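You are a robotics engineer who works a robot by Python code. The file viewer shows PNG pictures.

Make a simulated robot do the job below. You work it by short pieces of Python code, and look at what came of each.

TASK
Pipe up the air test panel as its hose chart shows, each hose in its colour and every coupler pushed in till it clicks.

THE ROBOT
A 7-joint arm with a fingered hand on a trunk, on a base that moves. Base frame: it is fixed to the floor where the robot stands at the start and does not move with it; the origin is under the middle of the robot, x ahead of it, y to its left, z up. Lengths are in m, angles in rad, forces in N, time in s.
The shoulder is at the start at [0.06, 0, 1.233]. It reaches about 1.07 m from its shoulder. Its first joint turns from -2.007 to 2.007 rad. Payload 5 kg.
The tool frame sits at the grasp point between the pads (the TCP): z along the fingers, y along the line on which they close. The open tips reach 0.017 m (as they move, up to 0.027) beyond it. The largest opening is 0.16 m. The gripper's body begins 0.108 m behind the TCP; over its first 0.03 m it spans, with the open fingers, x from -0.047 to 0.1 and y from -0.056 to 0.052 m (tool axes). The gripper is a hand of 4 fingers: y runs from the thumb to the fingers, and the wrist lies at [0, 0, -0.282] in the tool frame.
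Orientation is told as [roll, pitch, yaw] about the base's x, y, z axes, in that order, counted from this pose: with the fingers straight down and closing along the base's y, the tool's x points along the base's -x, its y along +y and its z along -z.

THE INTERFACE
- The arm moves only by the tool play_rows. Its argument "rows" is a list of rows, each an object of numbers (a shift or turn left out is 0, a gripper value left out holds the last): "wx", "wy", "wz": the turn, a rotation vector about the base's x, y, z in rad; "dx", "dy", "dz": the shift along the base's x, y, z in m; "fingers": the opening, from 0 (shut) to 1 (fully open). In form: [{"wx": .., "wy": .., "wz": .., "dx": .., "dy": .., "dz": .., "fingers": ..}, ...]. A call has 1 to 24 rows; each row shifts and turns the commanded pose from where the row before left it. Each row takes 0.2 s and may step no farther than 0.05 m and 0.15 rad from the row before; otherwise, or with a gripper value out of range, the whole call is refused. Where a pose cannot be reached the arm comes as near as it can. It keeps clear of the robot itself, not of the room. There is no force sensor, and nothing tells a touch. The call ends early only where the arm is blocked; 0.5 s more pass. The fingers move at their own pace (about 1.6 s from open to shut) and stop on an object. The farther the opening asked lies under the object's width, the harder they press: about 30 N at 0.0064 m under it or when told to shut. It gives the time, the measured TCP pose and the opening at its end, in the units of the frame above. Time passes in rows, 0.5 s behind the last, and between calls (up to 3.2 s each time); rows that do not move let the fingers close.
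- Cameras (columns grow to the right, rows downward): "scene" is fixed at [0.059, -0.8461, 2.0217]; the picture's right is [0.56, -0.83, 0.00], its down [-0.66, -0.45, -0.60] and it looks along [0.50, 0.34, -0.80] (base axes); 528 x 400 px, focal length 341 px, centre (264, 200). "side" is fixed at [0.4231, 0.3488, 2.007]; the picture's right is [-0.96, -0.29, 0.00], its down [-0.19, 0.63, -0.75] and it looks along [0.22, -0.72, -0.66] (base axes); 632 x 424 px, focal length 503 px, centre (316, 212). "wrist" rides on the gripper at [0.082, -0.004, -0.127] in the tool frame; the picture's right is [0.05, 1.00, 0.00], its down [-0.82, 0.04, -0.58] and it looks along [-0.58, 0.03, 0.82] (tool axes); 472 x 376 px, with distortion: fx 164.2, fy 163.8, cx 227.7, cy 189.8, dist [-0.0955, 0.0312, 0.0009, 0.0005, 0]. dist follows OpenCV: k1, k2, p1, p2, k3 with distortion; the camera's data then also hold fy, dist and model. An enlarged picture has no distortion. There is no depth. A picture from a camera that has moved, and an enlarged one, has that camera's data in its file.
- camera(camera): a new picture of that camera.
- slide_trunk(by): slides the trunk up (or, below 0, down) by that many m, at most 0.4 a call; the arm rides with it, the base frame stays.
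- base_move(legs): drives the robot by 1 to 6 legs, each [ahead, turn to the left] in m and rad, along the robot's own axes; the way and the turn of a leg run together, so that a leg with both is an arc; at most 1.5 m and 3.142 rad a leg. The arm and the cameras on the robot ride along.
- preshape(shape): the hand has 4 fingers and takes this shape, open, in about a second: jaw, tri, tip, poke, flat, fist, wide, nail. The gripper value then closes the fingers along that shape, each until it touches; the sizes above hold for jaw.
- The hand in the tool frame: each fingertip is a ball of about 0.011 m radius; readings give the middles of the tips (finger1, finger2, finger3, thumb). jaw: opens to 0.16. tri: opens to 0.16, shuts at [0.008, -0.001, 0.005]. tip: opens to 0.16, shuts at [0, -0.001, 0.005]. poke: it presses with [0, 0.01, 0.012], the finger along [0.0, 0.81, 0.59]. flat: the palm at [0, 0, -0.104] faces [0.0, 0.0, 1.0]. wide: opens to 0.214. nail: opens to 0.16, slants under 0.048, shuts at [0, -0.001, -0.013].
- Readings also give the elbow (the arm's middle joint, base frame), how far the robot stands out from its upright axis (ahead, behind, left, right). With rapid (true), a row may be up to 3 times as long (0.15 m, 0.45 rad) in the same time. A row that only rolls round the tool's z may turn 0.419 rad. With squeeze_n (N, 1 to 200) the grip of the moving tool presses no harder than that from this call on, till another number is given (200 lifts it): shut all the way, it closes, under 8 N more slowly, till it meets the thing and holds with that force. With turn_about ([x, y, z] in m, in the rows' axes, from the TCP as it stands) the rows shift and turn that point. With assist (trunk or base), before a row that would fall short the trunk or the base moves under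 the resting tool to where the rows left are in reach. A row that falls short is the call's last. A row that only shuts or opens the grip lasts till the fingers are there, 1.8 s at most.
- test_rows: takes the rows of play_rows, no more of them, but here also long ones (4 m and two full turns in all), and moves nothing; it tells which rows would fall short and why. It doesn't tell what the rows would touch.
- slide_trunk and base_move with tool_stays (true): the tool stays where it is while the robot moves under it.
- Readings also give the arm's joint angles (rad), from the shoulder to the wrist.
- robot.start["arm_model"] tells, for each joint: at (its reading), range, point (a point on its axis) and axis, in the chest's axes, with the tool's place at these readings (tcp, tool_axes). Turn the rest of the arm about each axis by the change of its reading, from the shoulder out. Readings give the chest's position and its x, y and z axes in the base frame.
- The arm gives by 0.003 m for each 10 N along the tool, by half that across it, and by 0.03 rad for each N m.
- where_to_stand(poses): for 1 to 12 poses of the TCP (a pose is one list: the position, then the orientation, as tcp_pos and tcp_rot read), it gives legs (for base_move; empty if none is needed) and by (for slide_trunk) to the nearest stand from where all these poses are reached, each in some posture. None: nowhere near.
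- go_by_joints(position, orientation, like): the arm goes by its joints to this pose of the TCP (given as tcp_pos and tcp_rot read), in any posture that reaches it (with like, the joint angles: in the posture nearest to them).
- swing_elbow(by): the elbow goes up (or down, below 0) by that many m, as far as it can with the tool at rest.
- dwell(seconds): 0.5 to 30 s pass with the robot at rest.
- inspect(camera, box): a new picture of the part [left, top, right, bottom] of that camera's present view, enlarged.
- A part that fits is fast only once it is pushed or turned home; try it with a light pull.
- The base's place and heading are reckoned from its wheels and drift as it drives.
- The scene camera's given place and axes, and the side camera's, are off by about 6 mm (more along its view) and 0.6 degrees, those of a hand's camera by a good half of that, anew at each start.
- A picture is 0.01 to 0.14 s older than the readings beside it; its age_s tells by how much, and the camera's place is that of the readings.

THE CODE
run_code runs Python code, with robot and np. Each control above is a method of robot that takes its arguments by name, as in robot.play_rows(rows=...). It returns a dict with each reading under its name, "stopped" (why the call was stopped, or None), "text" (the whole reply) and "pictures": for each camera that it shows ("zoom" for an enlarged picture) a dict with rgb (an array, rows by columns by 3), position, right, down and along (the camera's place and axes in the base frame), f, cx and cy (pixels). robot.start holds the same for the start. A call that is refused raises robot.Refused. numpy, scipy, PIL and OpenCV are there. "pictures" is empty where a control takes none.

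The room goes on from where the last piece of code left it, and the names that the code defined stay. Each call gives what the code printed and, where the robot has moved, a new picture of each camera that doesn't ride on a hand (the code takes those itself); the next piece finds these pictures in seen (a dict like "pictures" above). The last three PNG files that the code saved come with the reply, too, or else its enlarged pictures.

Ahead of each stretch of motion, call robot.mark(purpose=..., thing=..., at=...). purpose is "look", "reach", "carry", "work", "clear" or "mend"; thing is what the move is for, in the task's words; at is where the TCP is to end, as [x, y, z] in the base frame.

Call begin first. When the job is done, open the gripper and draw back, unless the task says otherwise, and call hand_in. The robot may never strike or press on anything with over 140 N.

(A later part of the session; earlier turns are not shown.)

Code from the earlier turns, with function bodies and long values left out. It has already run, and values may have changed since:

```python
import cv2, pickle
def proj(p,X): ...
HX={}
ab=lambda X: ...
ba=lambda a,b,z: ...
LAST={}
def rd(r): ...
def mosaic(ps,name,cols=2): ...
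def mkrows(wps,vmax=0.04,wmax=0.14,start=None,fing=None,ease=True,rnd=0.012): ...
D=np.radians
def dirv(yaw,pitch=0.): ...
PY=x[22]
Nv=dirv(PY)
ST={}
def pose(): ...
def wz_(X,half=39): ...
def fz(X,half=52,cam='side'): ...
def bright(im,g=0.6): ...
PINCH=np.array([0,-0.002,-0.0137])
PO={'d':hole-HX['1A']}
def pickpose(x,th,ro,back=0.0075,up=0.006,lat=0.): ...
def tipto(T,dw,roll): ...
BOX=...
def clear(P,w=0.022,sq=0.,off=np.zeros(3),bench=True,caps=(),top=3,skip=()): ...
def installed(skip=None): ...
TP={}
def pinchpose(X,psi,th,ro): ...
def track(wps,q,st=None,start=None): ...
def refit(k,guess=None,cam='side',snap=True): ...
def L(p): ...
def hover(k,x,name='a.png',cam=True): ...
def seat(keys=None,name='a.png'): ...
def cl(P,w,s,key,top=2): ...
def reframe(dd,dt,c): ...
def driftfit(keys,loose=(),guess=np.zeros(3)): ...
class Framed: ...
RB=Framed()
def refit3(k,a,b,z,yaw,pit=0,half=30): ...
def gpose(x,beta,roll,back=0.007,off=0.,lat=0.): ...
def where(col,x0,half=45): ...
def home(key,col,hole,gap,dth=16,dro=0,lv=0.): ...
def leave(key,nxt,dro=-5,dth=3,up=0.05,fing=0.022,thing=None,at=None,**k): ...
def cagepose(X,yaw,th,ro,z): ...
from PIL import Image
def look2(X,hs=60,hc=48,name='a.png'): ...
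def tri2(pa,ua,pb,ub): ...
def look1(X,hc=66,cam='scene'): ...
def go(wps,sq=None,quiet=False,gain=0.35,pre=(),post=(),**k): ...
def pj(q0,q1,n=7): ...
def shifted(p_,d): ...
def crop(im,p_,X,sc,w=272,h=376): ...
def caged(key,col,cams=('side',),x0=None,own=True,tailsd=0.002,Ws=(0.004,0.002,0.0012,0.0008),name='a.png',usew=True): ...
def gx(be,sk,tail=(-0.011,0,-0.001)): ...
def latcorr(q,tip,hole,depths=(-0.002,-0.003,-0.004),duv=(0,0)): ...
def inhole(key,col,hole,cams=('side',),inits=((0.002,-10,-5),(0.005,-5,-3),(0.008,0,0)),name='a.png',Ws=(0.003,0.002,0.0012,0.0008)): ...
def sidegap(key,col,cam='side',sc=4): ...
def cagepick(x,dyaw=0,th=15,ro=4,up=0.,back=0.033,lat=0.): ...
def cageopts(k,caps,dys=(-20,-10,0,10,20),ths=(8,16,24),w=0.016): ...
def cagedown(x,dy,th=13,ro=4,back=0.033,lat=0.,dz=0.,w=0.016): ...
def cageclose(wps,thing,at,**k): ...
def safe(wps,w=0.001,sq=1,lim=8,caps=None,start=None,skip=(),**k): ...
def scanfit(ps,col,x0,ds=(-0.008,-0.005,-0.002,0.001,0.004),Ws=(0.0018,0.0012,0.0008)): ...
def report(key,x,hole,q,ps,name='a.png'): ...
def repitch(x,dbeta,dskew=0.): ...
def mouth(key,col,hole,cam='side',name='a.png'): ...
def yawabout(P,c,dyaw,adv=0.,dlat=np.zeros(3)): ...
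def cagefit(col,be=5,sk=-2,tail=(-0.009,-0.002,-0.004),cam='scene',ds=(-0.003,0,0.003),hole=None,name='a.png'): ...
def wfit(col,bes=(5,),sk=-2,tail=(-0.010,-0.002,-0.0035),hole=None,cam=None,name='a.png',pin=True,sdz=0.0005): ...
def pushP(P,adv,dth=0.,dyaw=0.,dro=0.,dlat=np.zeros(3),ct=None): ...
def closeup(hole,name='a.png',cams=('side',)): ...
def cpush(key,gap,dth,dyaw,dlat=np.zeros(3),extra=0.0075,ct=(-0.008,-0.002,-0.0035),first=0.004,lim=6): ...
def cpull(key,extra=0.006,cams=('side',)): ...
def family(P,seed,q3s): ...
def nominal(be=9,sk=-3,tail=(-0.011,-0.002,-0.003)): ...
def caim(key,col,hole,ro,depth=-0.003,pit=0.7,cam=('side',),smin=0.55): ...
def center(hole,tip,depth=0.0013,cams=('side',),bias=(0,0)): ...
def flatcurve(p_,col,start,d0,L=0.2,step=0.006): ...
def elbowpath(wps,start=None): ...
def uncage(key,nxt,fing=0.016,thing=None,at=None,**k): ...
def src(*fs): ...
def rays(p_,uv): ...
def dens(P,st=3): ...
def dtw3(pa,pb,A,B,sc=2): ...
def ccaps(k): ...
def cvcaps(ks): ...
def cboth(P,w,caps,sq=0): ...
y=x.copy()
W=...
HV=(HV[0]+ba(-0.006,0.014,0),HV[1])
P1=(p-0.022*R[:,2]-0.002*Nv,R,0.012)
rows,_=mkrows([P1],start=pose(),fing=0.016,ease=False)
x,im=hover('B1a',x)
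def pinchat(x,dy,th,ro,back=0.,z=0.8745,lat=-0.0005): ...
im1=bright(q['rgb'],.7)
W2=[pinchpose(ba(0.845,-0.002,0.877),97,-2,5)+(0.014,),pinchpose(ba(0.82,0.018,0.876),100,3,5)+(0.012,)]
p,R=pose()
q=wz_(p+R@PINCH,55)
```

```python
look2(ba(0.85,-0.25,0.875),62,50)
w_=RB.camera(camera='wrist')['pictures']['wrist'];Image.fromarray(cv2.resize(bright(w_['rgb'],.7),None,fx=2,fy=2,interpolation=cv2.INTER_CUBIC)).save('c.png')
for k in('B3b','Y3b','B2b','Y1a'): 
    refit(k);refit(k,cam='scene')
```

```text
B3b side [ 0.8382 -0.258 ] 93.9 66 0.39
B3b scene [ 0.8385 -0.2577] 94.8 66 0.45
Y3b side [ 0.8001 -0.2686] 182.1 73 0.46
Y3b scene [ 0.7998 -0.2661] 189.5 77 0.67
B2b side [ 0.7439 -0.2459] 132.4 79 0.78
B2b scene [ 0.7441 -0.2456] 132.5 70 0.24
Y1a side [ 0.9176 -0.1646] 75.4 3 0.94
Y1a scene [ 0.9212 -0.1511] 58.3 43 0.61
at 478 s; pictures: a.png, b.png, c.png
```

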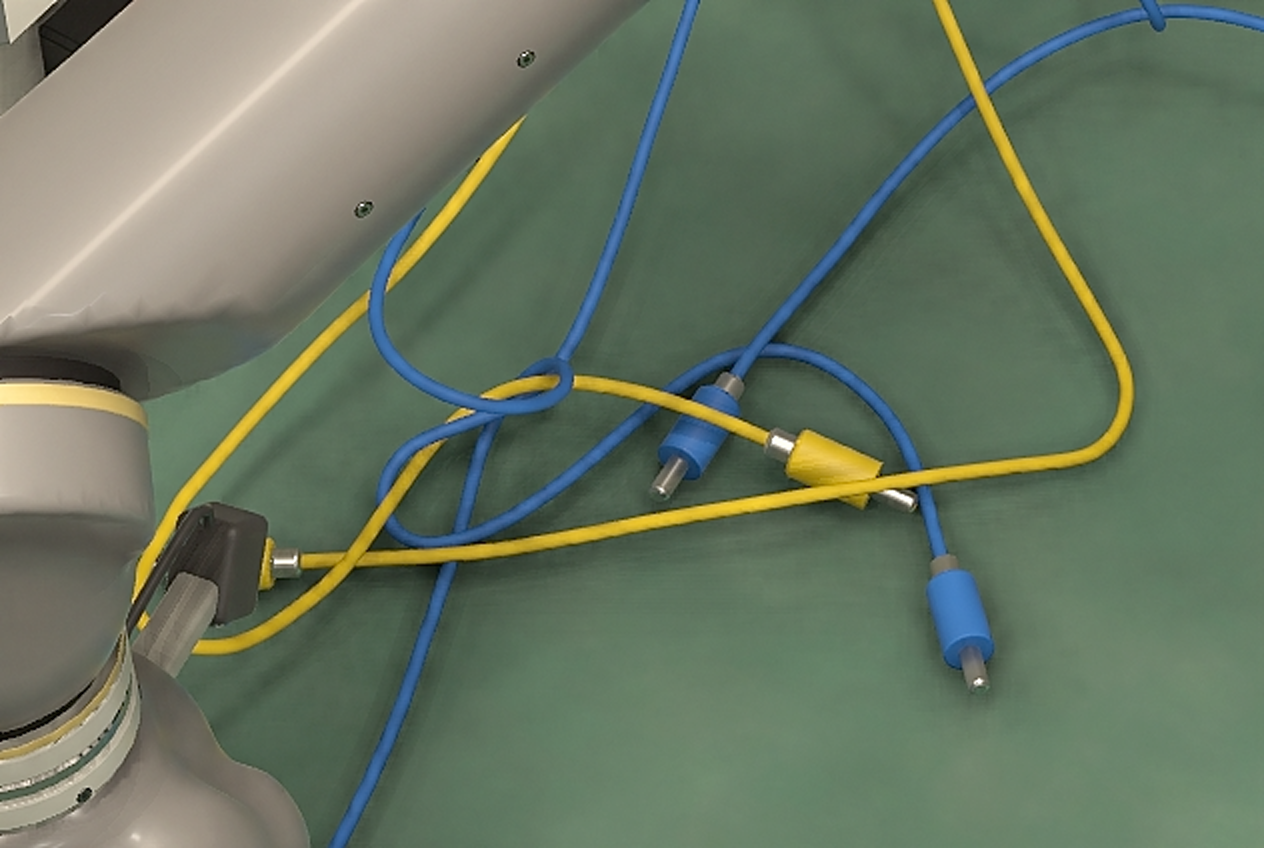

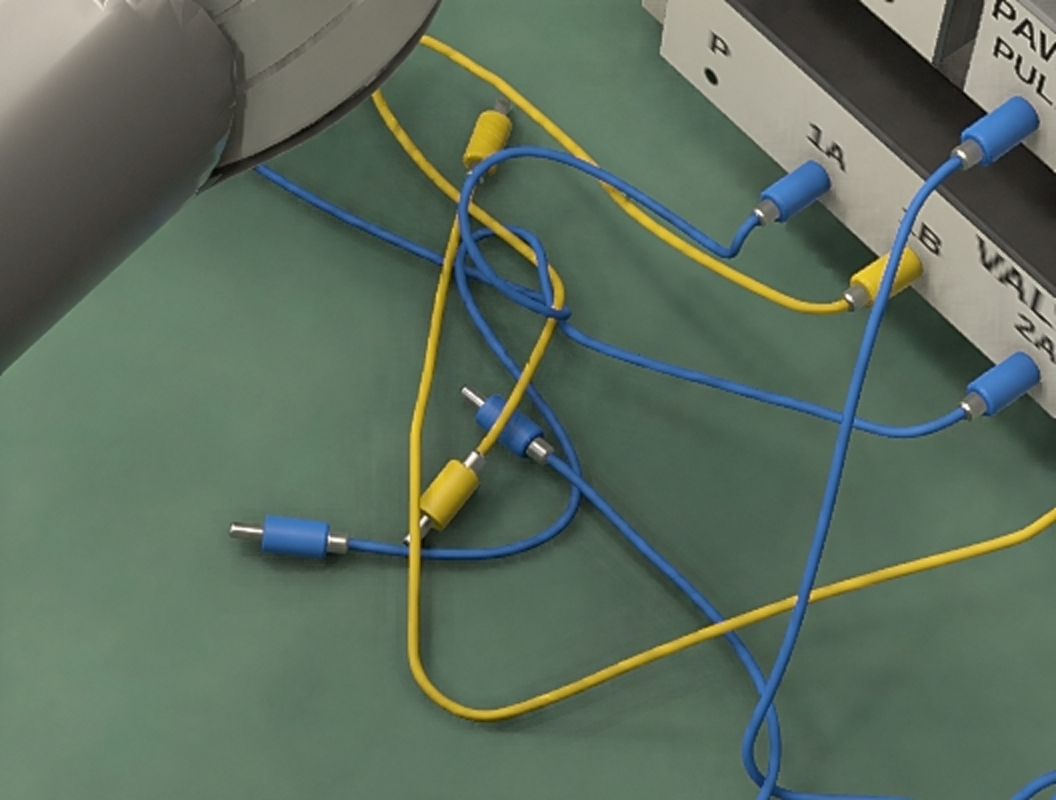

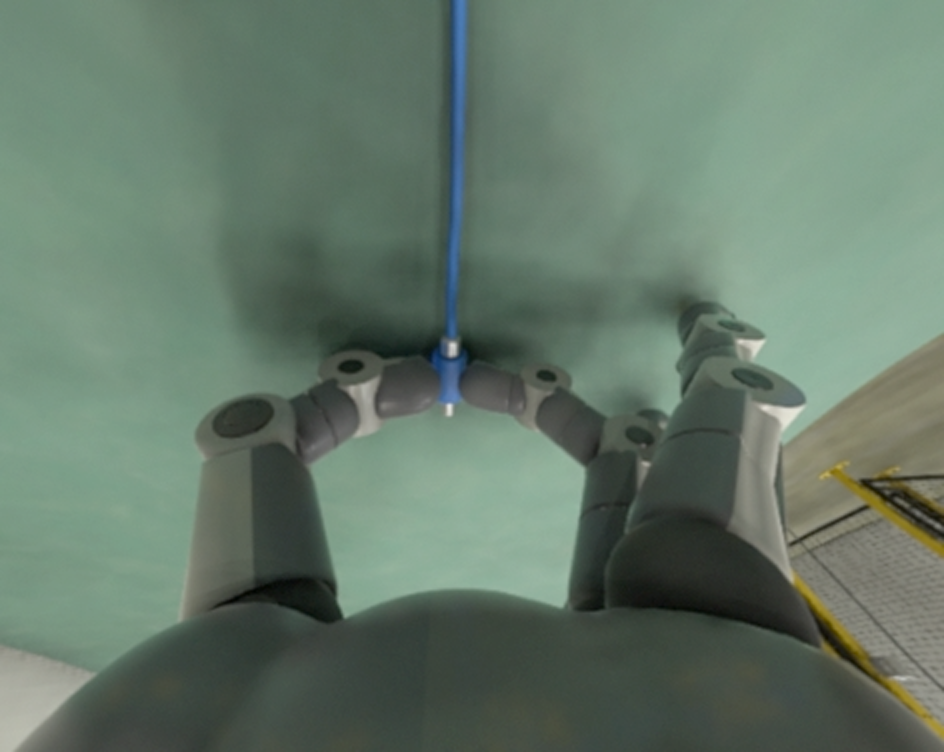

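```python
X=ba(0.85,-0.25,0.875);pa=fz(X,62);pb=fz(X,50,'scene')
PL={'Y3i':([(520,120),(450,205),(370,300),(280,390),(200,485),(150,550),(135,595)],[(745,283),(680,245),(610,190),(560,140),(500,82),(425,40)]),
 'Y3o':([(200,650),(260,635),(350,560),(400,490),(450,425),(510,388),(580,381),(660,398),(768,438)],[(378,95),(420,160),(490,220),(548,268),(558,310),(530,375),(485,448)]),
 'B2':([(693,0),(650,140),(605,270),(565,355),(500,410),(420,440),(387,480),(392,525),(440,541),(520,512),(620,432),(700,370),(760,349),(830,365),(890,415),(922,485),(940,552)],
       [(900,432),(845,418),(740,385),(620,350),(565,325),(545,280),(535,240),(500,230),(465,255),(468,300),(510,365),(555,425),(577,480),(565,525),(510,552),(420,552),(350,545)]),
 'Y1':([(940,0),(1000,125),(1080,280),(1122,370),(1122,425),(1080,458),(960,472),(830,492),(640,525),(480,552),(380,560),(303,561)],
       [(840,590),(720,632),(600,680),(500,715),(440,705),(414,660),(414,540),(415,430),(432,330),(448,255),(462,200)]),
 'B1u':([(418,212),(385,265),(377,320),(400,372),(450,402),(520,408),(562,392),(563,368)],[(640,192),(580,165),(520,152),(475,175),(462,220),(480,268),(530,303),(568,314)]),
 'B1l':([(545,362),(505,400),(478,460),(455,550),(420,660),(380,765),(340,845)],[(555,305),(510,285),(450,262),(380,230),(310,193),(262,168)]),
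 'B3':([(1150,12),(1060,42),(980,100),(880,205),(790,310),(738,375)],[(775,745),(760,685),(720,628),(650,555),(590,495),(550,457)])}
CV={}
for k,(A,B) in PL.items():
    CV[k]=dtw3(pa,pb,A,B);print(k,np.round(np.array([ab(x) for x in CV[k][::2]]),3).tolist())
```

```text
Y3i [[0.922, -0.287, 0.922], [0.919, -0.271, 0.924], [0.918, -0.256, 0.921], [0.921, -0.242, 0.914], [0.918, -0.227, 0.916], [0.916, -0.212, 0.92], [0.914, -0.196, 0.924], [0.914, -0.18, 0.924], [0.912, -0.165, 0.929], [0.912, -0.151, 0.926], [0.917, -0.14, 0.915], [0.921, -0.129, 0.905], [0.917, -0.114, 0.902]]
Y3o [[0.893, -0.114, 0.89], [0.886, -0.125, 0.891], [0.886, -0.14, 0.885], [0.886, -0.155, 0.881], [0.886, -0.17, 0.884], [0.887, -0.185, 0.885], [0.889, -0.201, 0.887], [0.891, -0.216, 0.883], [0.885, -0.23, 0.885], [0.874, -0.241, 0.886], [0.86, -0.249, 0.885], [0.845, -0.254, 0.884], [0.83, -0.258, 0.881]]
B2 [[0.923, -0.366, 0.908], [0.914, -0.357, 0.917], [0.905, -0.349, 0.927], [0.898, -0.336, 0.929], [0.893, -0.321, 0.924], [0.888, -0.307, 0.919], [0.884, -0.293, 0.912], [0.881, -0.279, 0.905], [0.878, -0.265, 0.898], [0.875, -0.25, 0.892], [0.88, -0.24, 0.882], [0.885, -0.225, 0.881], [0.894, -0.212, 0.881], [0.898, -0.198, 0.878], [0.891, -0.185, 0.873], [0.876, -0.187, 0.872], [0.865, -0.198, 0.873], [0.858, -0.213, 0.877], [0.854, -0.227, 0.88], [0.853, -0.243, 0.879], [0.852, -0.259, 0.876], [0.85, -0.275, 0.873], [0.845, -0.289, 0.87], [0.833, -0.3, 0.866], [0.818, -0.302, 0.865], [0.803, -0.297, 0.866], [0.789, -0.289, 0.867], [0.777, -0.278, 0.869], [0.766, -0.267, 0.869]]
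Y1 [[0.859, -0.402, 0.912], [0.846, -0.395, 0.912], [0.833, -0.388, 0.906], [0.82, -0.381, 0.899], [0.807, -0.374, 0.892], [0.795, -0.368, 0.885], [0.782, -0.362, 0.878], [0.768, -0.355, 0.872], [0.756, -0.347, 0.867], [0.746, -0.335, 0.863], [0.744, -0.32, 0.867], [0.751, -0.305, 0.869], [0.76, -0.293, 0.873], [0.771, -0.282, 0.876], [0.781, -0.27, 0.878], [0.791, -0.257, 0.88], [0.802, -0.245, 0.881], [0.813, -0.233, 0.881], [0.824, -0.223, 0.88], [0.836, -0.212, 0.878], [0.848, -0.202, 0.876], [0.86, -0.191, 0.874], [0.873, -0.181, 0.874], [0.885, -0.171, 0.874], [0.897, -0.163, 0.869]]
B1u [[0.917, -0.236, 0.932], [0.918, -0.224, 0.924], [0.911, -0.211, 0.927], [0.901, -0.199, 0.932], [0.887, -0.191, 0.932], [0.871, -0.192, 0.93], [0.86, -0.201, 0.926], [0.854, -0.215, 0.919], [0.859, -0.224, 0.908], [0.868, -0.236, 0.9]]
B1l [[0.877, -0.238, 0.895], [0.884, -0.231, 0.882], [0.885, -0.22, 0.873], [0.879, -0.206, 0.872], [0.872, -0.191, 0.872], [0.865, -0.177, 0.872], [0.859, -0.162, 0.872], [0.853, -0.147, 0.873], [0.847, -0.133, 0.875], [0.842, -0.117, 0.875], [0.84, -0.104, 0.87]]
B3 [[0.805, -0.433, 0.91], [0.815, -0.426, 0.9], [0.824, -0.414, 0.895], [0.831, -0.4, 0.89], [0.835, -0.386, 0.884], [0.839, -0.372, 0.878], [0.843, -0.359, 0.87], [0.844, -0.343, 0.869], [0.842, -0.327, 0.871], [0.841, -0.311, 0.873], [0.84, -0.296, 0.876], [0.839, -0.28, 0.876]]
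at 478 s; pictures: 2536_zoom.png, 2538_zoom.png
```

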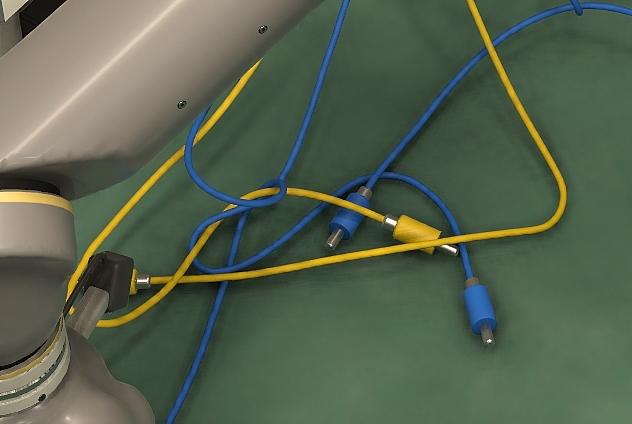

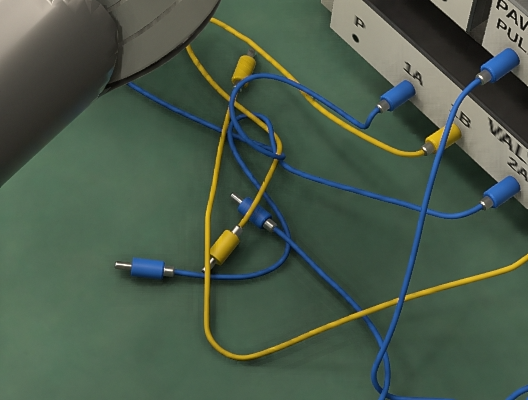

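```python
X=ba(0.85,-0.52,0.95);pa=fz(X,70);pb=fz(X,72,'scene')
for p_,n in((pa,'a.png'),(pb,'b.png')): Image.fromarray(cv2.resize(bright(p_['rgb'],.8),None,fx=2,fy=2,interpolation=cv2.INTER_CUBIC)).save(n)
```

```text
at 478 s; pictures: a.png, b.png
```

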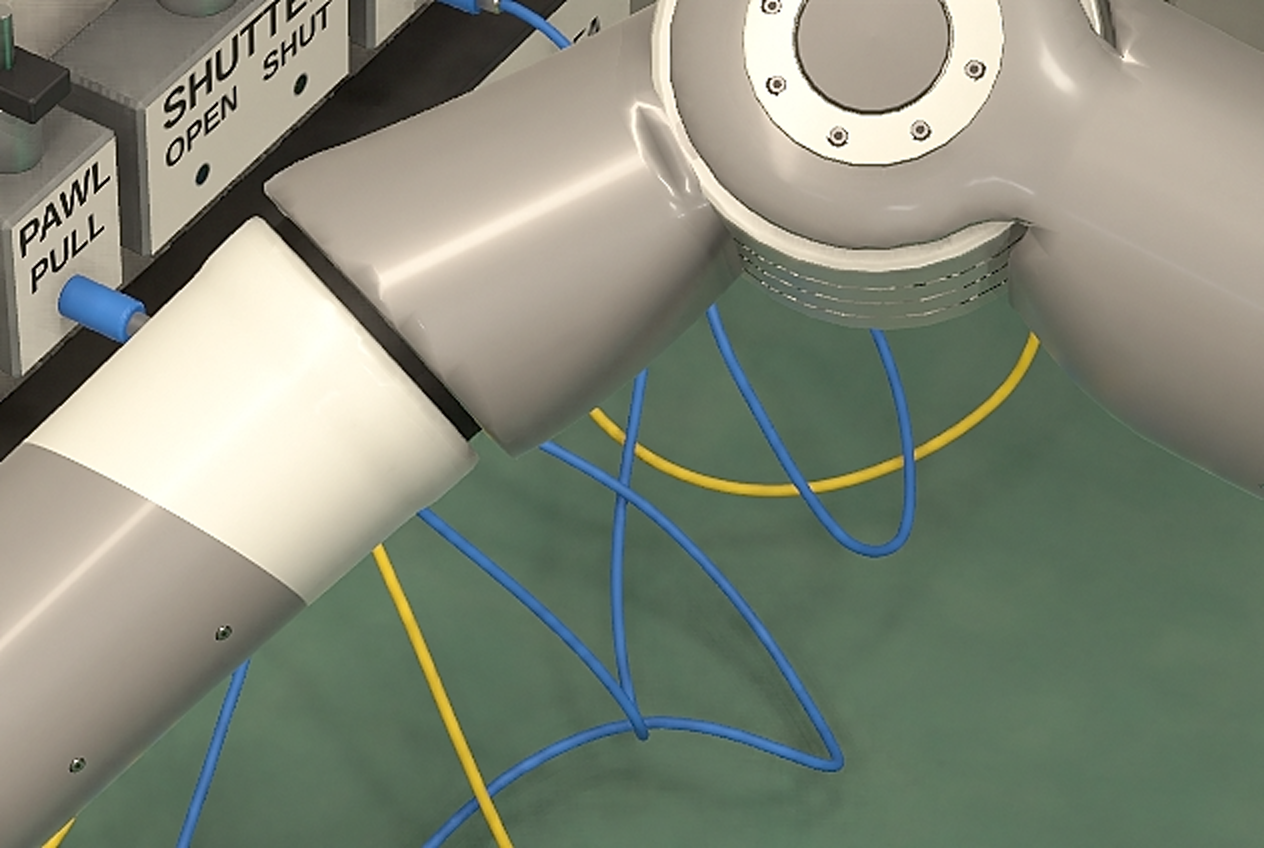

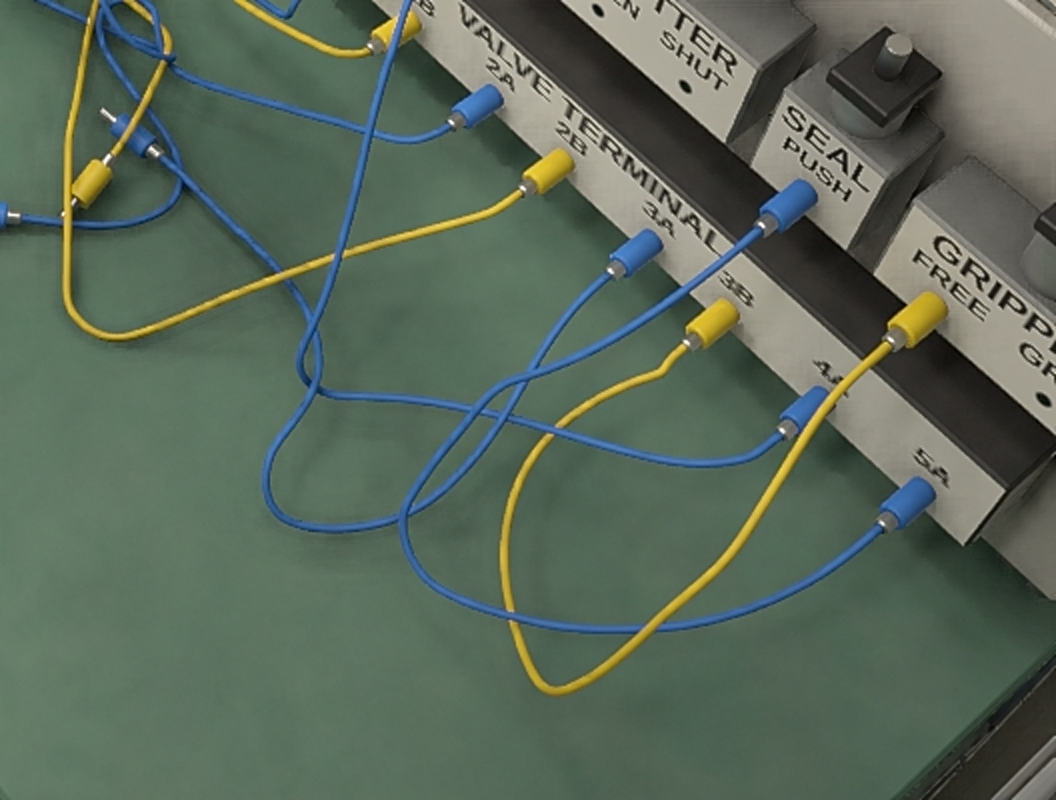

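```python
print([ (p_['rgb'].shape) for p_ in TP['side']])
pS=TP['side'][0];pC=TP['scene'][0]
B4=np.array([ba(*v) for v in [(0.934,-0.36,1.067),(0.91,-0.365,1.055),(0.88,-0.38,1.01),(0.85,-0.397,0.955),(0.818,-0.417,0.905)]])
ims=[]
for p_ in (TP['side'][3],pb,TP['scene'][2]):
    im=bright(p_['rgb'],.8).copy()
    for uv in proj(p_,B4): cv2.circle(im,(int(uv[0]),int(uv[1])),3,(255,0,0),-1)
    ims.append(cv2.resize(im,(632,424)))
mosaic(ims,'a.png',3)
CV['B4']=B4
caps=cvcaps(['Y3i','Y3o','B2','Y1','B1u','B1l','B4'])+ccaps('Y3b')+ccaps('B2b')
def hc(P,w,caps,sq=0,top=3):
    B0=dict(BOX);BOX.clear();o={}
    for d,a,b in clear(P,w,sq,caps=caps,bench=False,top=100000): o.setdefault((a,b),float(d))
    BOX.update(B0);return [(d,)+k for k,d in list(o.items())[:top]]
for b_ in(-0.322,-0.335):
  for yaw in(60,75,90):
    for th in(0,12):
        print(b_,yaw,th,hc(pinchpose(ba(0.8425,b_,0.8745),yaw,th,5),0.014,caps,top=4))
```

```text
[(424, 632, 3), (424, 632, 3), (424, 632, 3), (424, 632, 3), (424, 632, 3), (424, 632, 3)]
-0.322 60 0 [(-6.1, 'thumb', 'B2'), (-4.9, 'palm', 'B4'), (2.3, 'finger', 'B2'), (3.0, 'front', 'B2b')]
-0.322 60 12 [(-13.4, 'palm', 'B4'), (0.9, 'thumb', 'B2'), (2.1, 'finger', 'B2'), (7.9, 'front', 'B2b')]
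-0.322 75 0 [(-10.3, 'thumb', 'B2'), (-2.4, 'palm', 'B4'), (5.9, 'finger', 'B2'), (10.0, 'front', 'B2b')]
-0.322 75 12 [(-17.6, 'palm', 'B4'), (-8.9, 'thumb', 'B2'), (5.7, 'finger', 'B2'), (8.7, 'wrist', 'B4')]
-0.322 90 0 [(-4.4, 'thumb', 'B2'), (5.9, 'cam', 'B4'), (7.0, 'palm', 'B4'), (10.2, 'finger', 'B2')]
-0.322 90 12 [(-11.3, 'palm', 'B4'), (-11.0, 'thumb', 'B2'), (0.8, 'cam', 'B4'), (2.0, 'wrist', 'B4')]
-0.335 60 0 [(-13.2, 'palm', 'B4'), (-0.6, 'front', 'B2b'), (-0.6, 'thumb', 'B2'), (3.9, 'front', 'B2btail')]
-0.335 60 12 [(-14.5, 'palm', 'B4'), (5.5, 'front', 'B2b'), (6.5, 'thumb', 'B2'), (8.6, 'thumb', 'B4')]
-0.335 75 0 [(-14.9, 'palm', 'B4'), (-11.9, 'thumb', 'B2'), (13.9, 'wrist', 'B4'), (16.9, 'cam', 'B4')]
-0.335 75 12 [(-14.5, 'palm', 'B4'), (-5.6, 'thumb', 'B2'), (5.0, 'wrist', 'B4'), (17.4, 'finger', 'B2')]
-0.335 90 0 [(-9.5, 'thumb', 'B2'), (-5.0, 'palm', 'B4'), (6.2, 'cam', 'B4'), (15.9, 'wrist', 'B4')]
-0.335 90 12 [(-10.4, 'thumb', 'B2'), (-9.9, 'palm', 'B4'), (-2.6, 'wrist', 'B4'), (7.9, 'cam', 'B4')]
at 478 s; pictures: a.png
```

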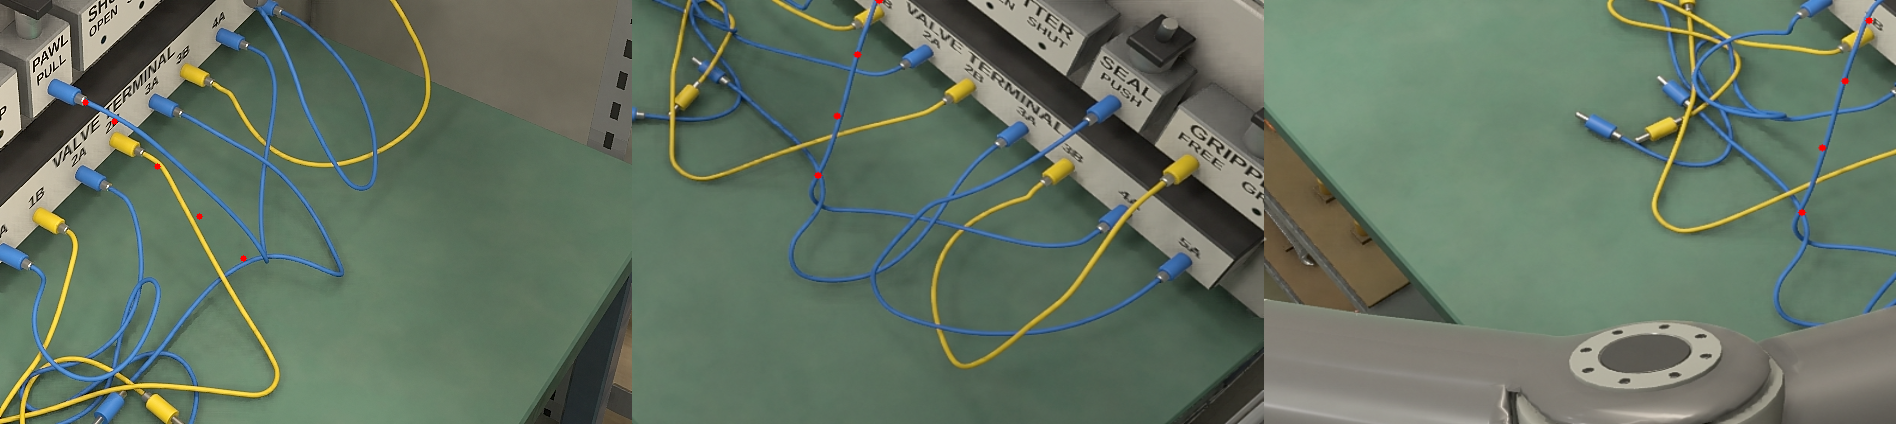

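```python
A=np.array([(108,113),(130,126),(160,147),(200,183),(235,218),(260,248)])*2
B=[(405,0),(385,80),(365,160),(340,255),(318,320),(303,365)]
CV['B4']=dtw3(TP['side'][3],pb,A,B);print(np.round(np.array([ab(x) for x in CV['B4'][::3]]),3).tolist())
caps=cvcaps(['Y3i','Y3o','B2','Y1','B1u','B1l','B4'])+ccaps('Y3b')+ccaps('B2b')
for b_ in(-0.322,-0.335):
  for yaw in(60,75,90):
    for th in(0,12):
        print(b_,yaw,th,hc(pinchpose(ba(0.8425,b_,0.8745),yaw,th,5),0.014,caps,top=4))
for yaw in(60,75,90):
    print('end',yaw,hc(pinchpose(ba(0.840,-0.289,0.887),yaw,12,5),0.003,caps,top=5))
```

```text
[[0.91, -0.364, 1.059], [0.893, -0.373, 1.047], [0.879, -0.383, 1.03], [0.866, -0.391, 1.011], [0.854, -0.399, 0.992], [0.842, -0.407, 0.973], [0.83, -0.415, 0.954], [0.817, -0.421, 0.934], [0.806, -0.428, 0.914]]
-0.322 60 0 [(-6.1, 'thumb', 'B2'), (0.4, 'palm', 'B4'), (2.3, 'finger', 'B2'), (3.0, 'front', 'B2b')]
-0.322 60 12 [(-14.6, 'palm', 'B4'), (0.9, 'thumb', 'B2'), (2.1, 'finger', 'B2'), (7.9, 'front', 'B2b')]
-0.322 75 0 [(-10.3, 'thumb', 'B2'), (3.2, 'cam', 'B4'), (5.9, 'finger', 'B2'), (7.7, 'palm', 'B4')]
-0.322 75 12 [(-10.2, 'palm', 'B4'), (-8.9, 'thumb', 'B2'), (2.2, 'wrist', 'B4'), (3.5, 'cam', 'B4')]
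-0.322 90 0 [(-7.2, 'cam', 'B4'), (-4.4, 'thumb', 'B2'), (10.2, 'finger', 'B2'), (17.8, 'palm', 'B4')]
-0.322 90 12 [(-11.0, 'thumb', 'B2'), (-3.4, 'cam', 'B4'), (-3.3, 'wrist', 'B4'), (-2.9, 'palm', 'B4')]
-0.335 60 0 [(-11.6, 'palm', 'B4'), (-0.6, 'front', 'B2b'), (-0.6, 'thumb', 'B2'), (3.9, 'front', 'B2btail')]
-0.335 60 12 [(-14.0, 'palm', 'B4'), (3.5, 'wrist', 'B4'), (5.5, 'front', 'B2b'), (6.5, 'thumb', 'B2')]
-0.335 75 0 [(-11.9, 'thumb', 'B2'), (-2.8, 'palm', 'B4'), (6.1, 'cam', 'B4'), (11.0, 'wrist', 'B4')]
-0.335 75 12 [(-11.2, 'palm', 'B4'), (-5.6, 'thumb', 'B2'), (-4.6, 'wrist', 'B4'), (1.5, 'cam', 'B4')]
-0.335 90 0 [(-9.5, 'thumb', 'B2'), (-4.5, 'cam', 'B4'), (7.7, 'palm', 'B4'), (13.3, 'wrist', 'B4')]
-0.335 90 12 [(-13.2, 'palm', 'B4'), (-11.3, 'wrist', 'B4'), (-10.4, 'thumb', 'B2'), (-4.1, 'cam', 'B4')]
end 60 [(-11.7, 'thumb', 'B2'), (8.6, 'finger', 'Y3o'), (9.6, 'finger', 'Y3b'), (11.3, 'finger', 'Y3btail'), (12.2, 'finger', 'B2')]
end 75 [(-8.0, 'thumb', 'B2'), (7.5, 'cam', 'B4'), (12.1, 'finger', 'Y3b'), (12.1, 'finger', 'B2'), (12.3, 'palm', 'B4')]
end 90 [(-17.0, 'cam', 'B4'), (-2.8, 'thumb', 'B2'), (3.5, 'thumb', 'Y3i'), (11.4, 'finger', 'B2'), (16.4, 'finger', 'Y3o')]
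at 478 s; pictures: none, as the robot has not moved
```

```python
p,R=pose()
P1=(p+np.array([0,0,0.025]),R,0.012)
W=[pinchpose(ba(0.76,-0.10,0.95),92,3,5),pinchpose(ba(0.76,-0.26,0.945),80,3,5),pinchpose(ba(0.795,-0.318,0.905),75,2,5)+(0.02,)]
print(safe([P1]+W,w=0.016,sq=0,caps=installed()+caps,skip=('thumb','finger','front','rear')));elbowpath([P1]+W)
print(hc(W[-1][:2],0.016,caps,top=4))
nominal(13,-2)
W3=[pinchpose(ba(0.8425,-0.322,0.8745),75,2,5),pinchpose(ba(0.840,-0.289,0.887),80,6,5),pinchpose(ba(0.825,-0.315,0.90),72,8,5),pinchpose(ba(0.77,-0.35,0.96),55,10,6),pinchpose(ba(0.76,-0.48,1.04),25,12,10),pinchpose(ba(0.82,-0.64,1.10),5,14,14),tipto(HX['GRIP']+PO['d']-0.018*Nv,dirv(PY,D(1.5)),D(15))]
print(track([P1]+W+W3,np.array(LAST['joint angles']),start=pose()));E=elbowpath([P1]+W+W3)
print(cl(W3[-1],0.001,1,'GRIP',3))
```

```text
clear 51 [(19.7, 50, 'thumb', 'B2'), (33.2, 47, 'finger', 'Y1'), (40.8, 45, 'thumb', 'Y1'), (42.2, 33, 'thumb', 'B1u')]
track [ 0.62  1.02  0.9   1.86 -1.24  1.02 -2.44] (np.float64(0.0), np.float64(0.42), np.float64(0.11))
15 rows: every row is in reach
True
elbow b min -0.525 end [ 0.57 -0.53  1.42]
[(17.8, 'thumb', 'B2'), (27.3, 'palm', 'B4'), (28.7, 'finger', 'Y1'), (34.7, 'finger', 'B2')]
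(array([ 1.0803,  1.0759,  0.9906,  1.1755, -0.8961,  1.3431, -2.3164]), np.float64(0.0), np.float64(0.43), np.float64(0.13))
elbow b min -0.638 end [ 0.46 -0.64  1.4 ]
[(28.3, 'front', 'PUSH'), (33.1, 'front', 'FREE'), (36.3, 'front', 'seal')]
at 478 s; pictures: scene, side
```

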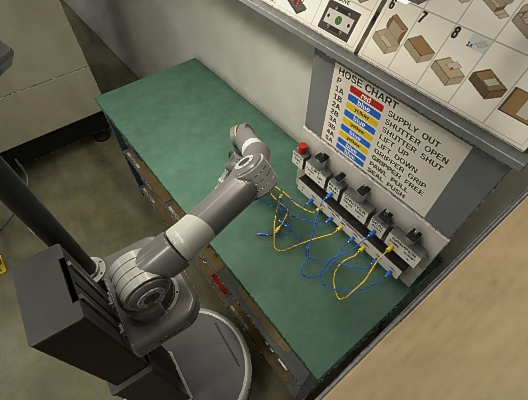

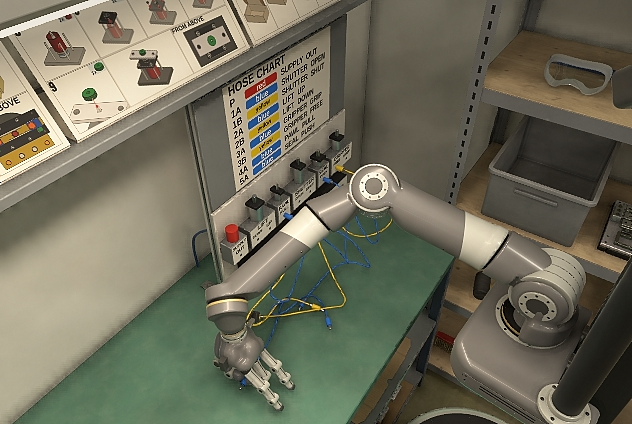

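```python
def letgo(thing,nxt,nthing,at,w0=0.022,w=0.016,up=0.025,**k):
    p,R=pose();P1=(p+np.array([0,0,up]),R,0.012);RB.mark(purpose='clear',thing=thing,at=L(P1[0]))
    rows,_=mkrows([P1],start=pose(),fing=w0,ease=False)
    rd(RB.play_rows(rows=[dict(fingers=w0/0.16)]+rows,squeeze_n=30));ST['cmd']=P1[:2]
    RB.mark(purpose='reach',thing=nthing,at=L(at));return go(nxt,fing=w,post=[{}],**k)
W[-1]=pinchpose(ba(0.79,-0.316,0.91),75,2,5)+(0.02,)
letgo('loose end of the blue 1A hose',W,'blue 3A hose behind its loose coupler',W3[0][0])
w_=RB.camera(camera='wrist')['pictures']['wrist'];Image.fromarray(cv2.resize(bright(w_['rgb'],.7),None,fx=2,fy=2,interpolation=cv2.INTER_CUBIC)).save('c.png')
look2(ba(0.85,-0.20,0.875),85,55)
```

```text
rows 14 t 483.1 at [ 0.7867 -0.3143  0.8962] dev mm [-1.1  1.2 -1.1] [0.004 0.    0.003] w 0.0159 q [0.651, 1.035, 0.956, 1.892, -1.295, 1.051, -2.419]
at 483 s; pictures: scene, side, c.png, a.png, b.png
```

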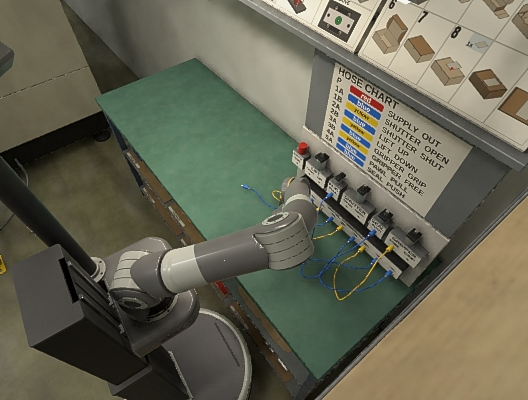

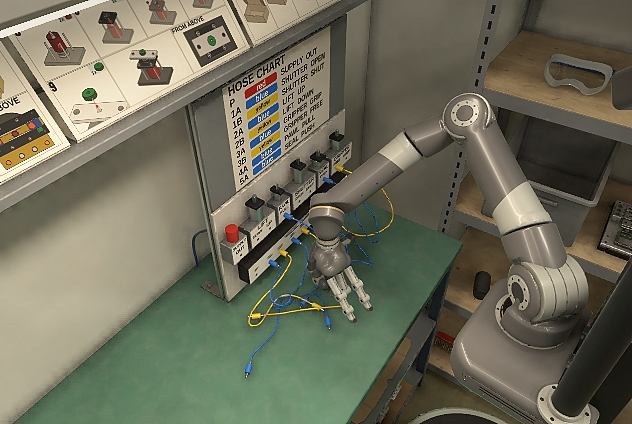

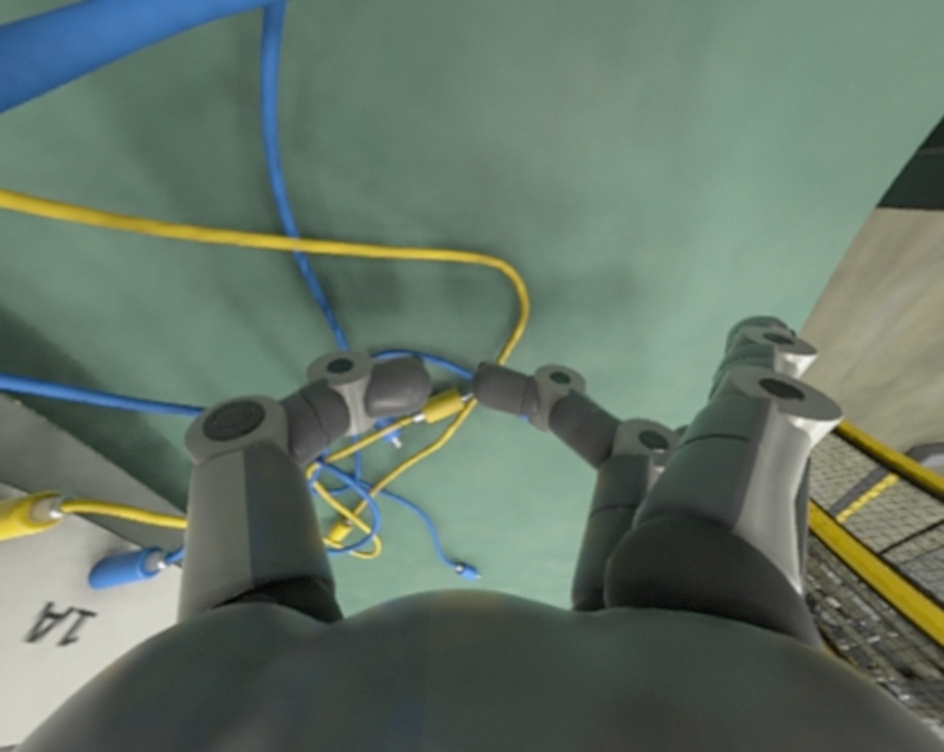

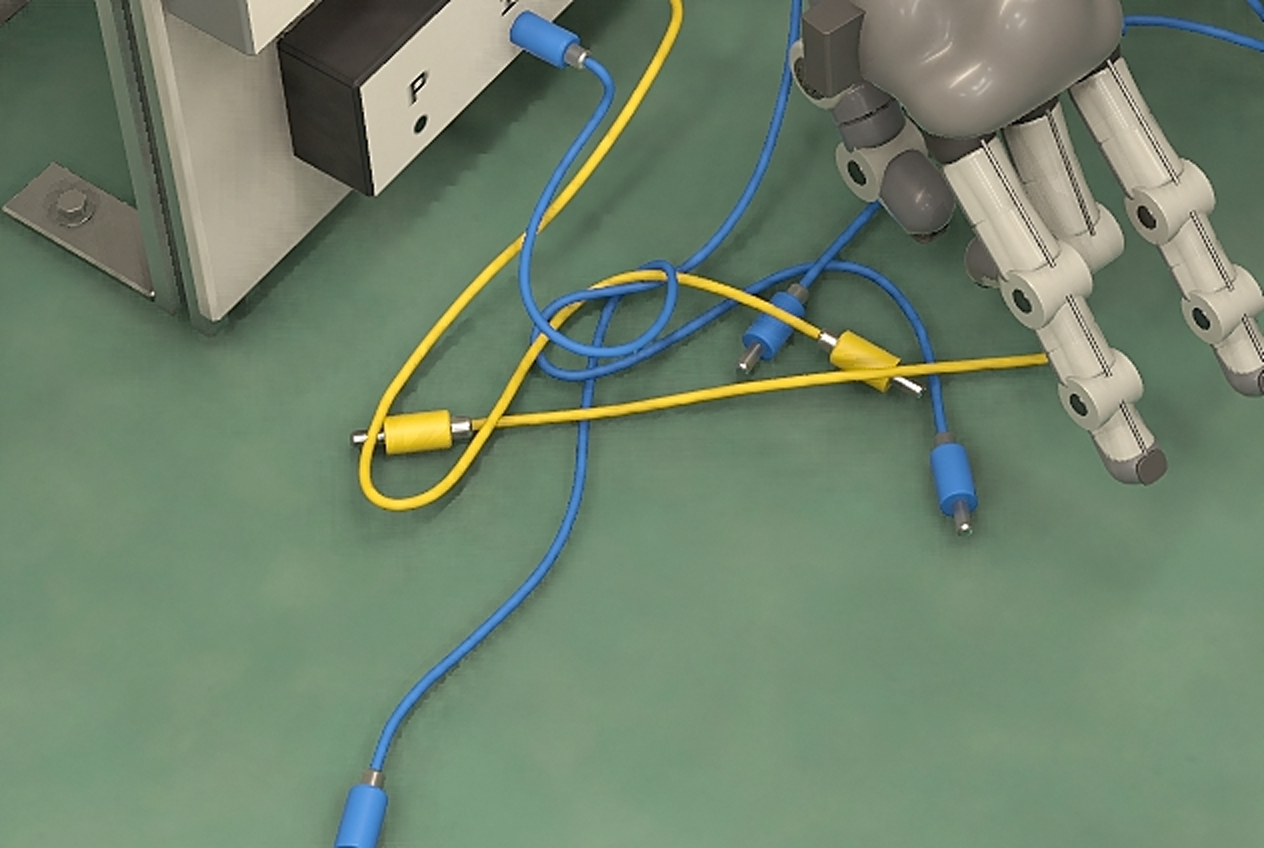

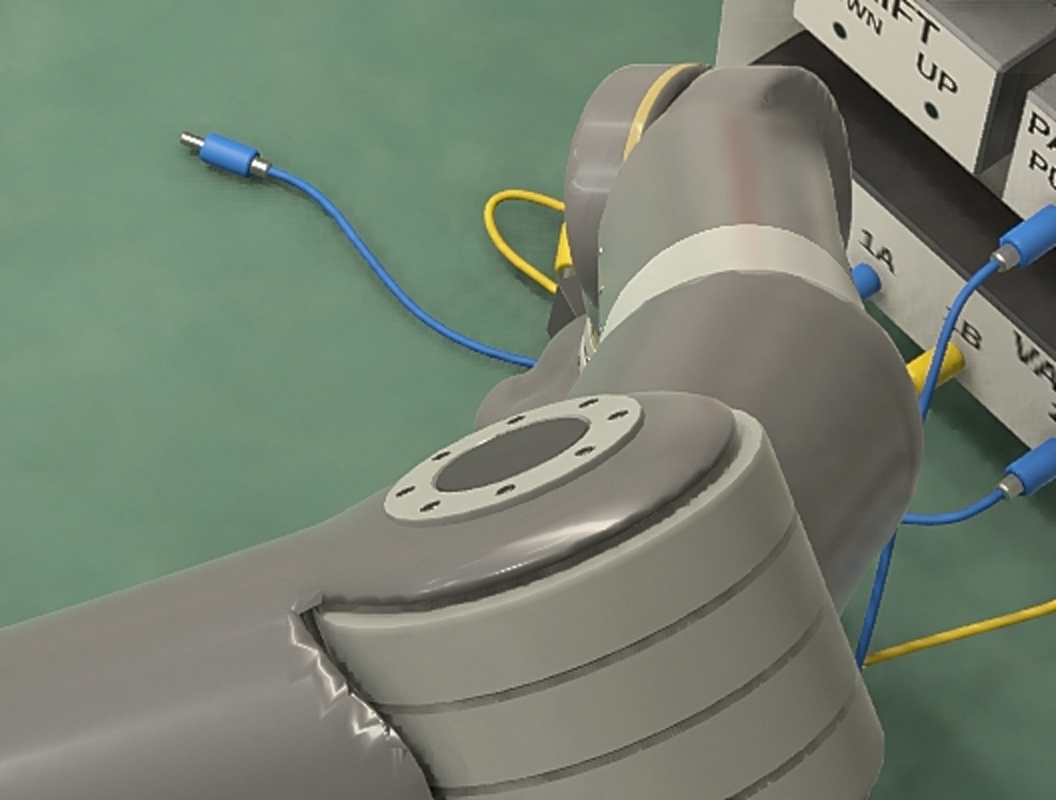

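```python
def ov(p_,ks,off=np.zeros(3),sc=2):
    im=cv2.resize(bright(p_['rgb'],.7),None,fx=sc,fy=sc,interpolation=cv2.INTER_CUBIC)
    for k in ks:
        Xs=CV[k]+off;m=(Xs-np.array(p_['position']))@np.array(p_['along'])>0.01
        for uv in proj(p_,Xs[m])*sc: cv2.circle(im,(int(uv[0]),int(uv[1])),2,(255,0,0),-1)
    return im
q=wz_(ba(0.86,-0.34,0.88),120);pa=fz(ba(0.86,-0.32,0.88),50)
Image.fromarray(ov(q,['B3','B2','Y1'],PO['d'])).save('a.png');Image.fromarray(ov(pa,['B3','B2','Y1'])).save('b.png')
refit('B3b')
```

```text
B3b side [ 0.8392 -0.2662] 95.0 68 0.3
at 483 s; pictures: a.png, b.png
```

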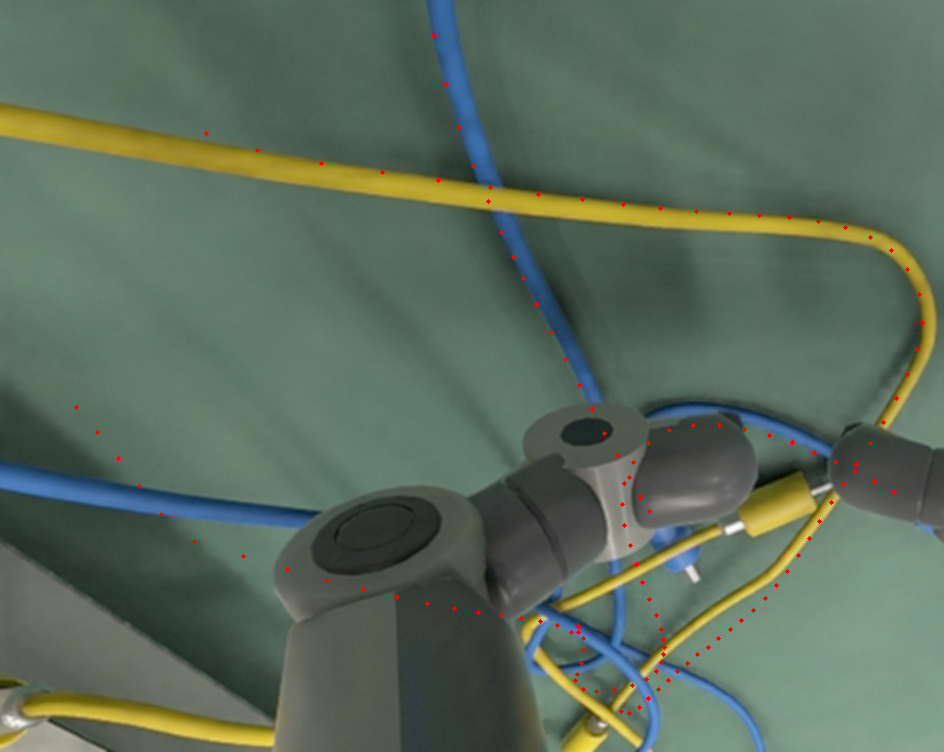

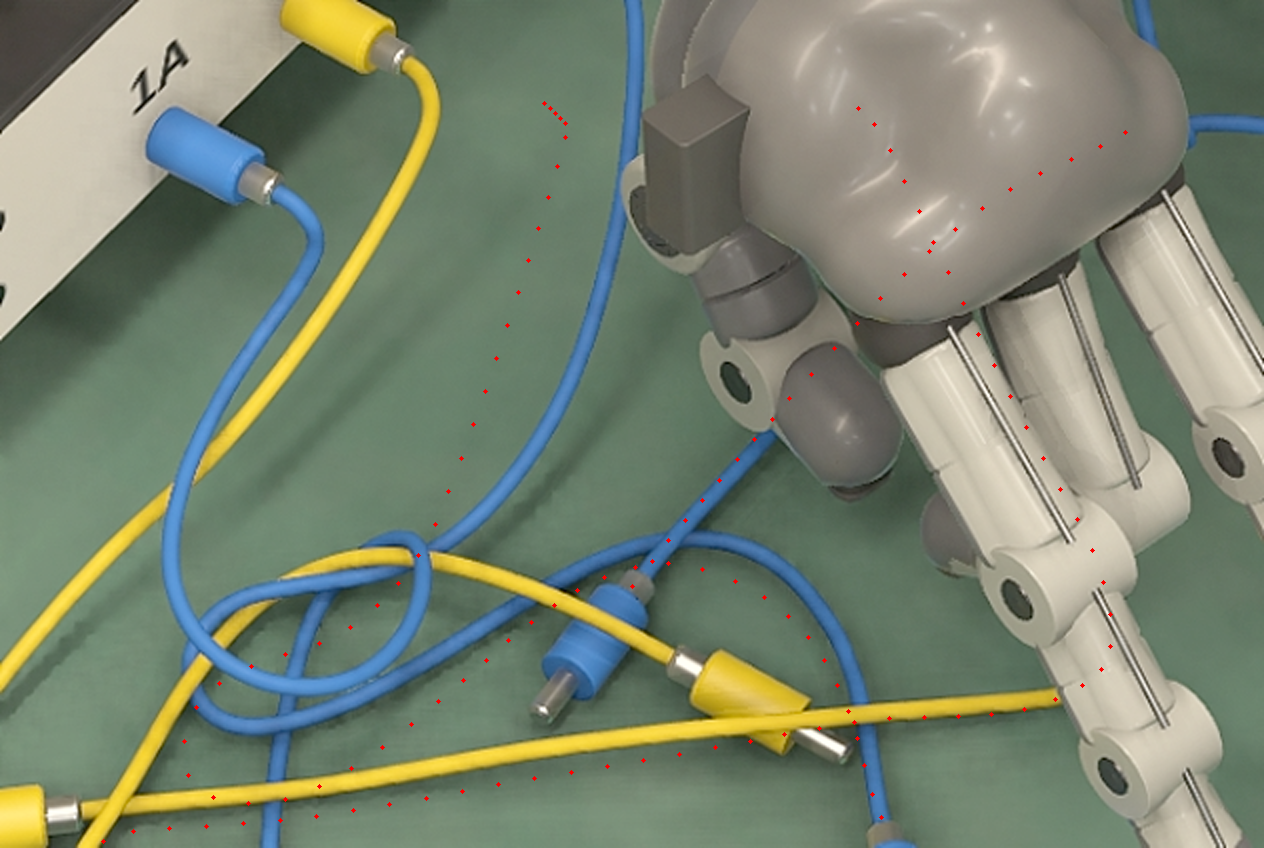

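```python
def onray(pa,uvs,pb,poly,sc=2,zs=np.arange(0.864,0.99,0.0005),offb=np.zeros(3)):
    poly=dens(poly,1)/sc;out=[];o=np.array(pa['position'])
    for d in rays(pa,np.array(uvs)/sc):
        Xs=o+((zs-o[2])/d[2])[:,None]*d;uv=proj(pb,Xs+offb);e=np.linalg.norm(uv[:,None]-poly[None],axis=2).min(1);i=e.argmin();out.append(Xs[i]);print(np.round(ab(Xs[i]),3),round(e[i],1))
    return np.array(out)
B2i=onray(pa,[(633,0),(632,80),(628,160),(615,240),(600,300),(555,400)],q,[(-150,455),(0,478),(150,500),(310,520),(480,545)],offb=PO['d'])
o=np.array(pa['position'])
for uv,z in[((490,500),0.868),((430,548),0.869),((775,432),0.866),((720,487),0.867),((675,538),0.871),((700,538),0.866),((760,552),0.866),((820,605),0.866),((600,560),0.867),((520,605),0.87)]:
    d=rays(pa,np.array([uv])/2)[0];print(uv,np.round(ab(o+(z-o[2])/d[2]*d),4))
o=np.array(q['position'])
for uv,z in[((596,400),0.8645),((565,335),0.8645),((530,270),0.866)]:
    d=rays(q,np.array([uv])/2)[0];print('w',uv,np.round(ab(o+(z-o[2])/d[2]*d),4))
```

```text
[ 0.905 -0.376  0.944] 0.9
[ 0.894 -0.36   0.938] 0.7
[ 0.885 -0.345  0.93 ] 0.4
[ 0.878 -0.331  0.92 ] 0.6
[ 0.874 -0.319  0.913] 0.2
[ 0.874 -0.301  0.897] 7.2
(490, 500) [ 0.8841 -0.2879  0.868 ]
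(430, 548) [ 0.8867 -0.2683  0.869 ]
(775, 432) [ 0.8423 -0.3425  0.866 ]
(720, 487) [ 0.8432 -0.3212  0.867 ]
(675, 538) [ 0.8413 -0.3004  0.871 ]
(700, 538) [ 0.839 -0.307  0.866]
(760, 552) [ 0.8254 -0.3112  0.866 ]
(820, 605) [ 0.8056 -0.3062  0.866 ]
(600, 560) [ 0.8537 -0.2883  0.867 ]
(520, 605) [ 0.8597 -0.2658  0.87  ]
w (596, 400) [ 0.8433 -0.3187  0.8645]
w (565, 335) [ 0.8429 -0.3402  0.8645]
w (530, 270) [ 0.8428 -0.3594  0.866 ]
at 483 s; pictures: none, as the robot has not moved
```

```python
Wd=[pinchpose(ba(0.818,-0.328,0.895),76,2,5)+(0.016,),pinchpose(ba(0.842,-0.333,0.8865),77,2,4.5)+(0.012,),pinchpose(ba(0.8435,-0.333,0.8745),77,2,4)+(0.006,)]
go(Wd,gain=0,post=[{}],fing=0.016)
def wview(name='c.png',half=None):
    if half: p,R=pose();w_=wz_(p+R@PINCH,half)
    else: w_=RB.camera(camera='wrist')['pictures']['wrist']
    Image.fromarray(cv2.resize(bright(w_['rgb'],.65),None,fx=2,fy=2,interpolation=cv2.INTER_CUBIC)).save(name);return w_
wview('c.png');wview('b.png',55)
pa=fz(ba(0.86,-0.32,0.88),50);Image.fromarray(ov(pa,[])).save('a.png')
```

```text
rows 9 t 485.1 at [ 0.8407 -0.3319  0.861 ] dev mm [-0.8 -0.1 -1.1] [-0.    -0.001 -0.002] w 0.0168 q [0.583, 1.145, 0.894, 1.702, -1.323, 1.072, -2.534]
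at 485 s; pictures: scene, side, c.png, b.png, a.png
```

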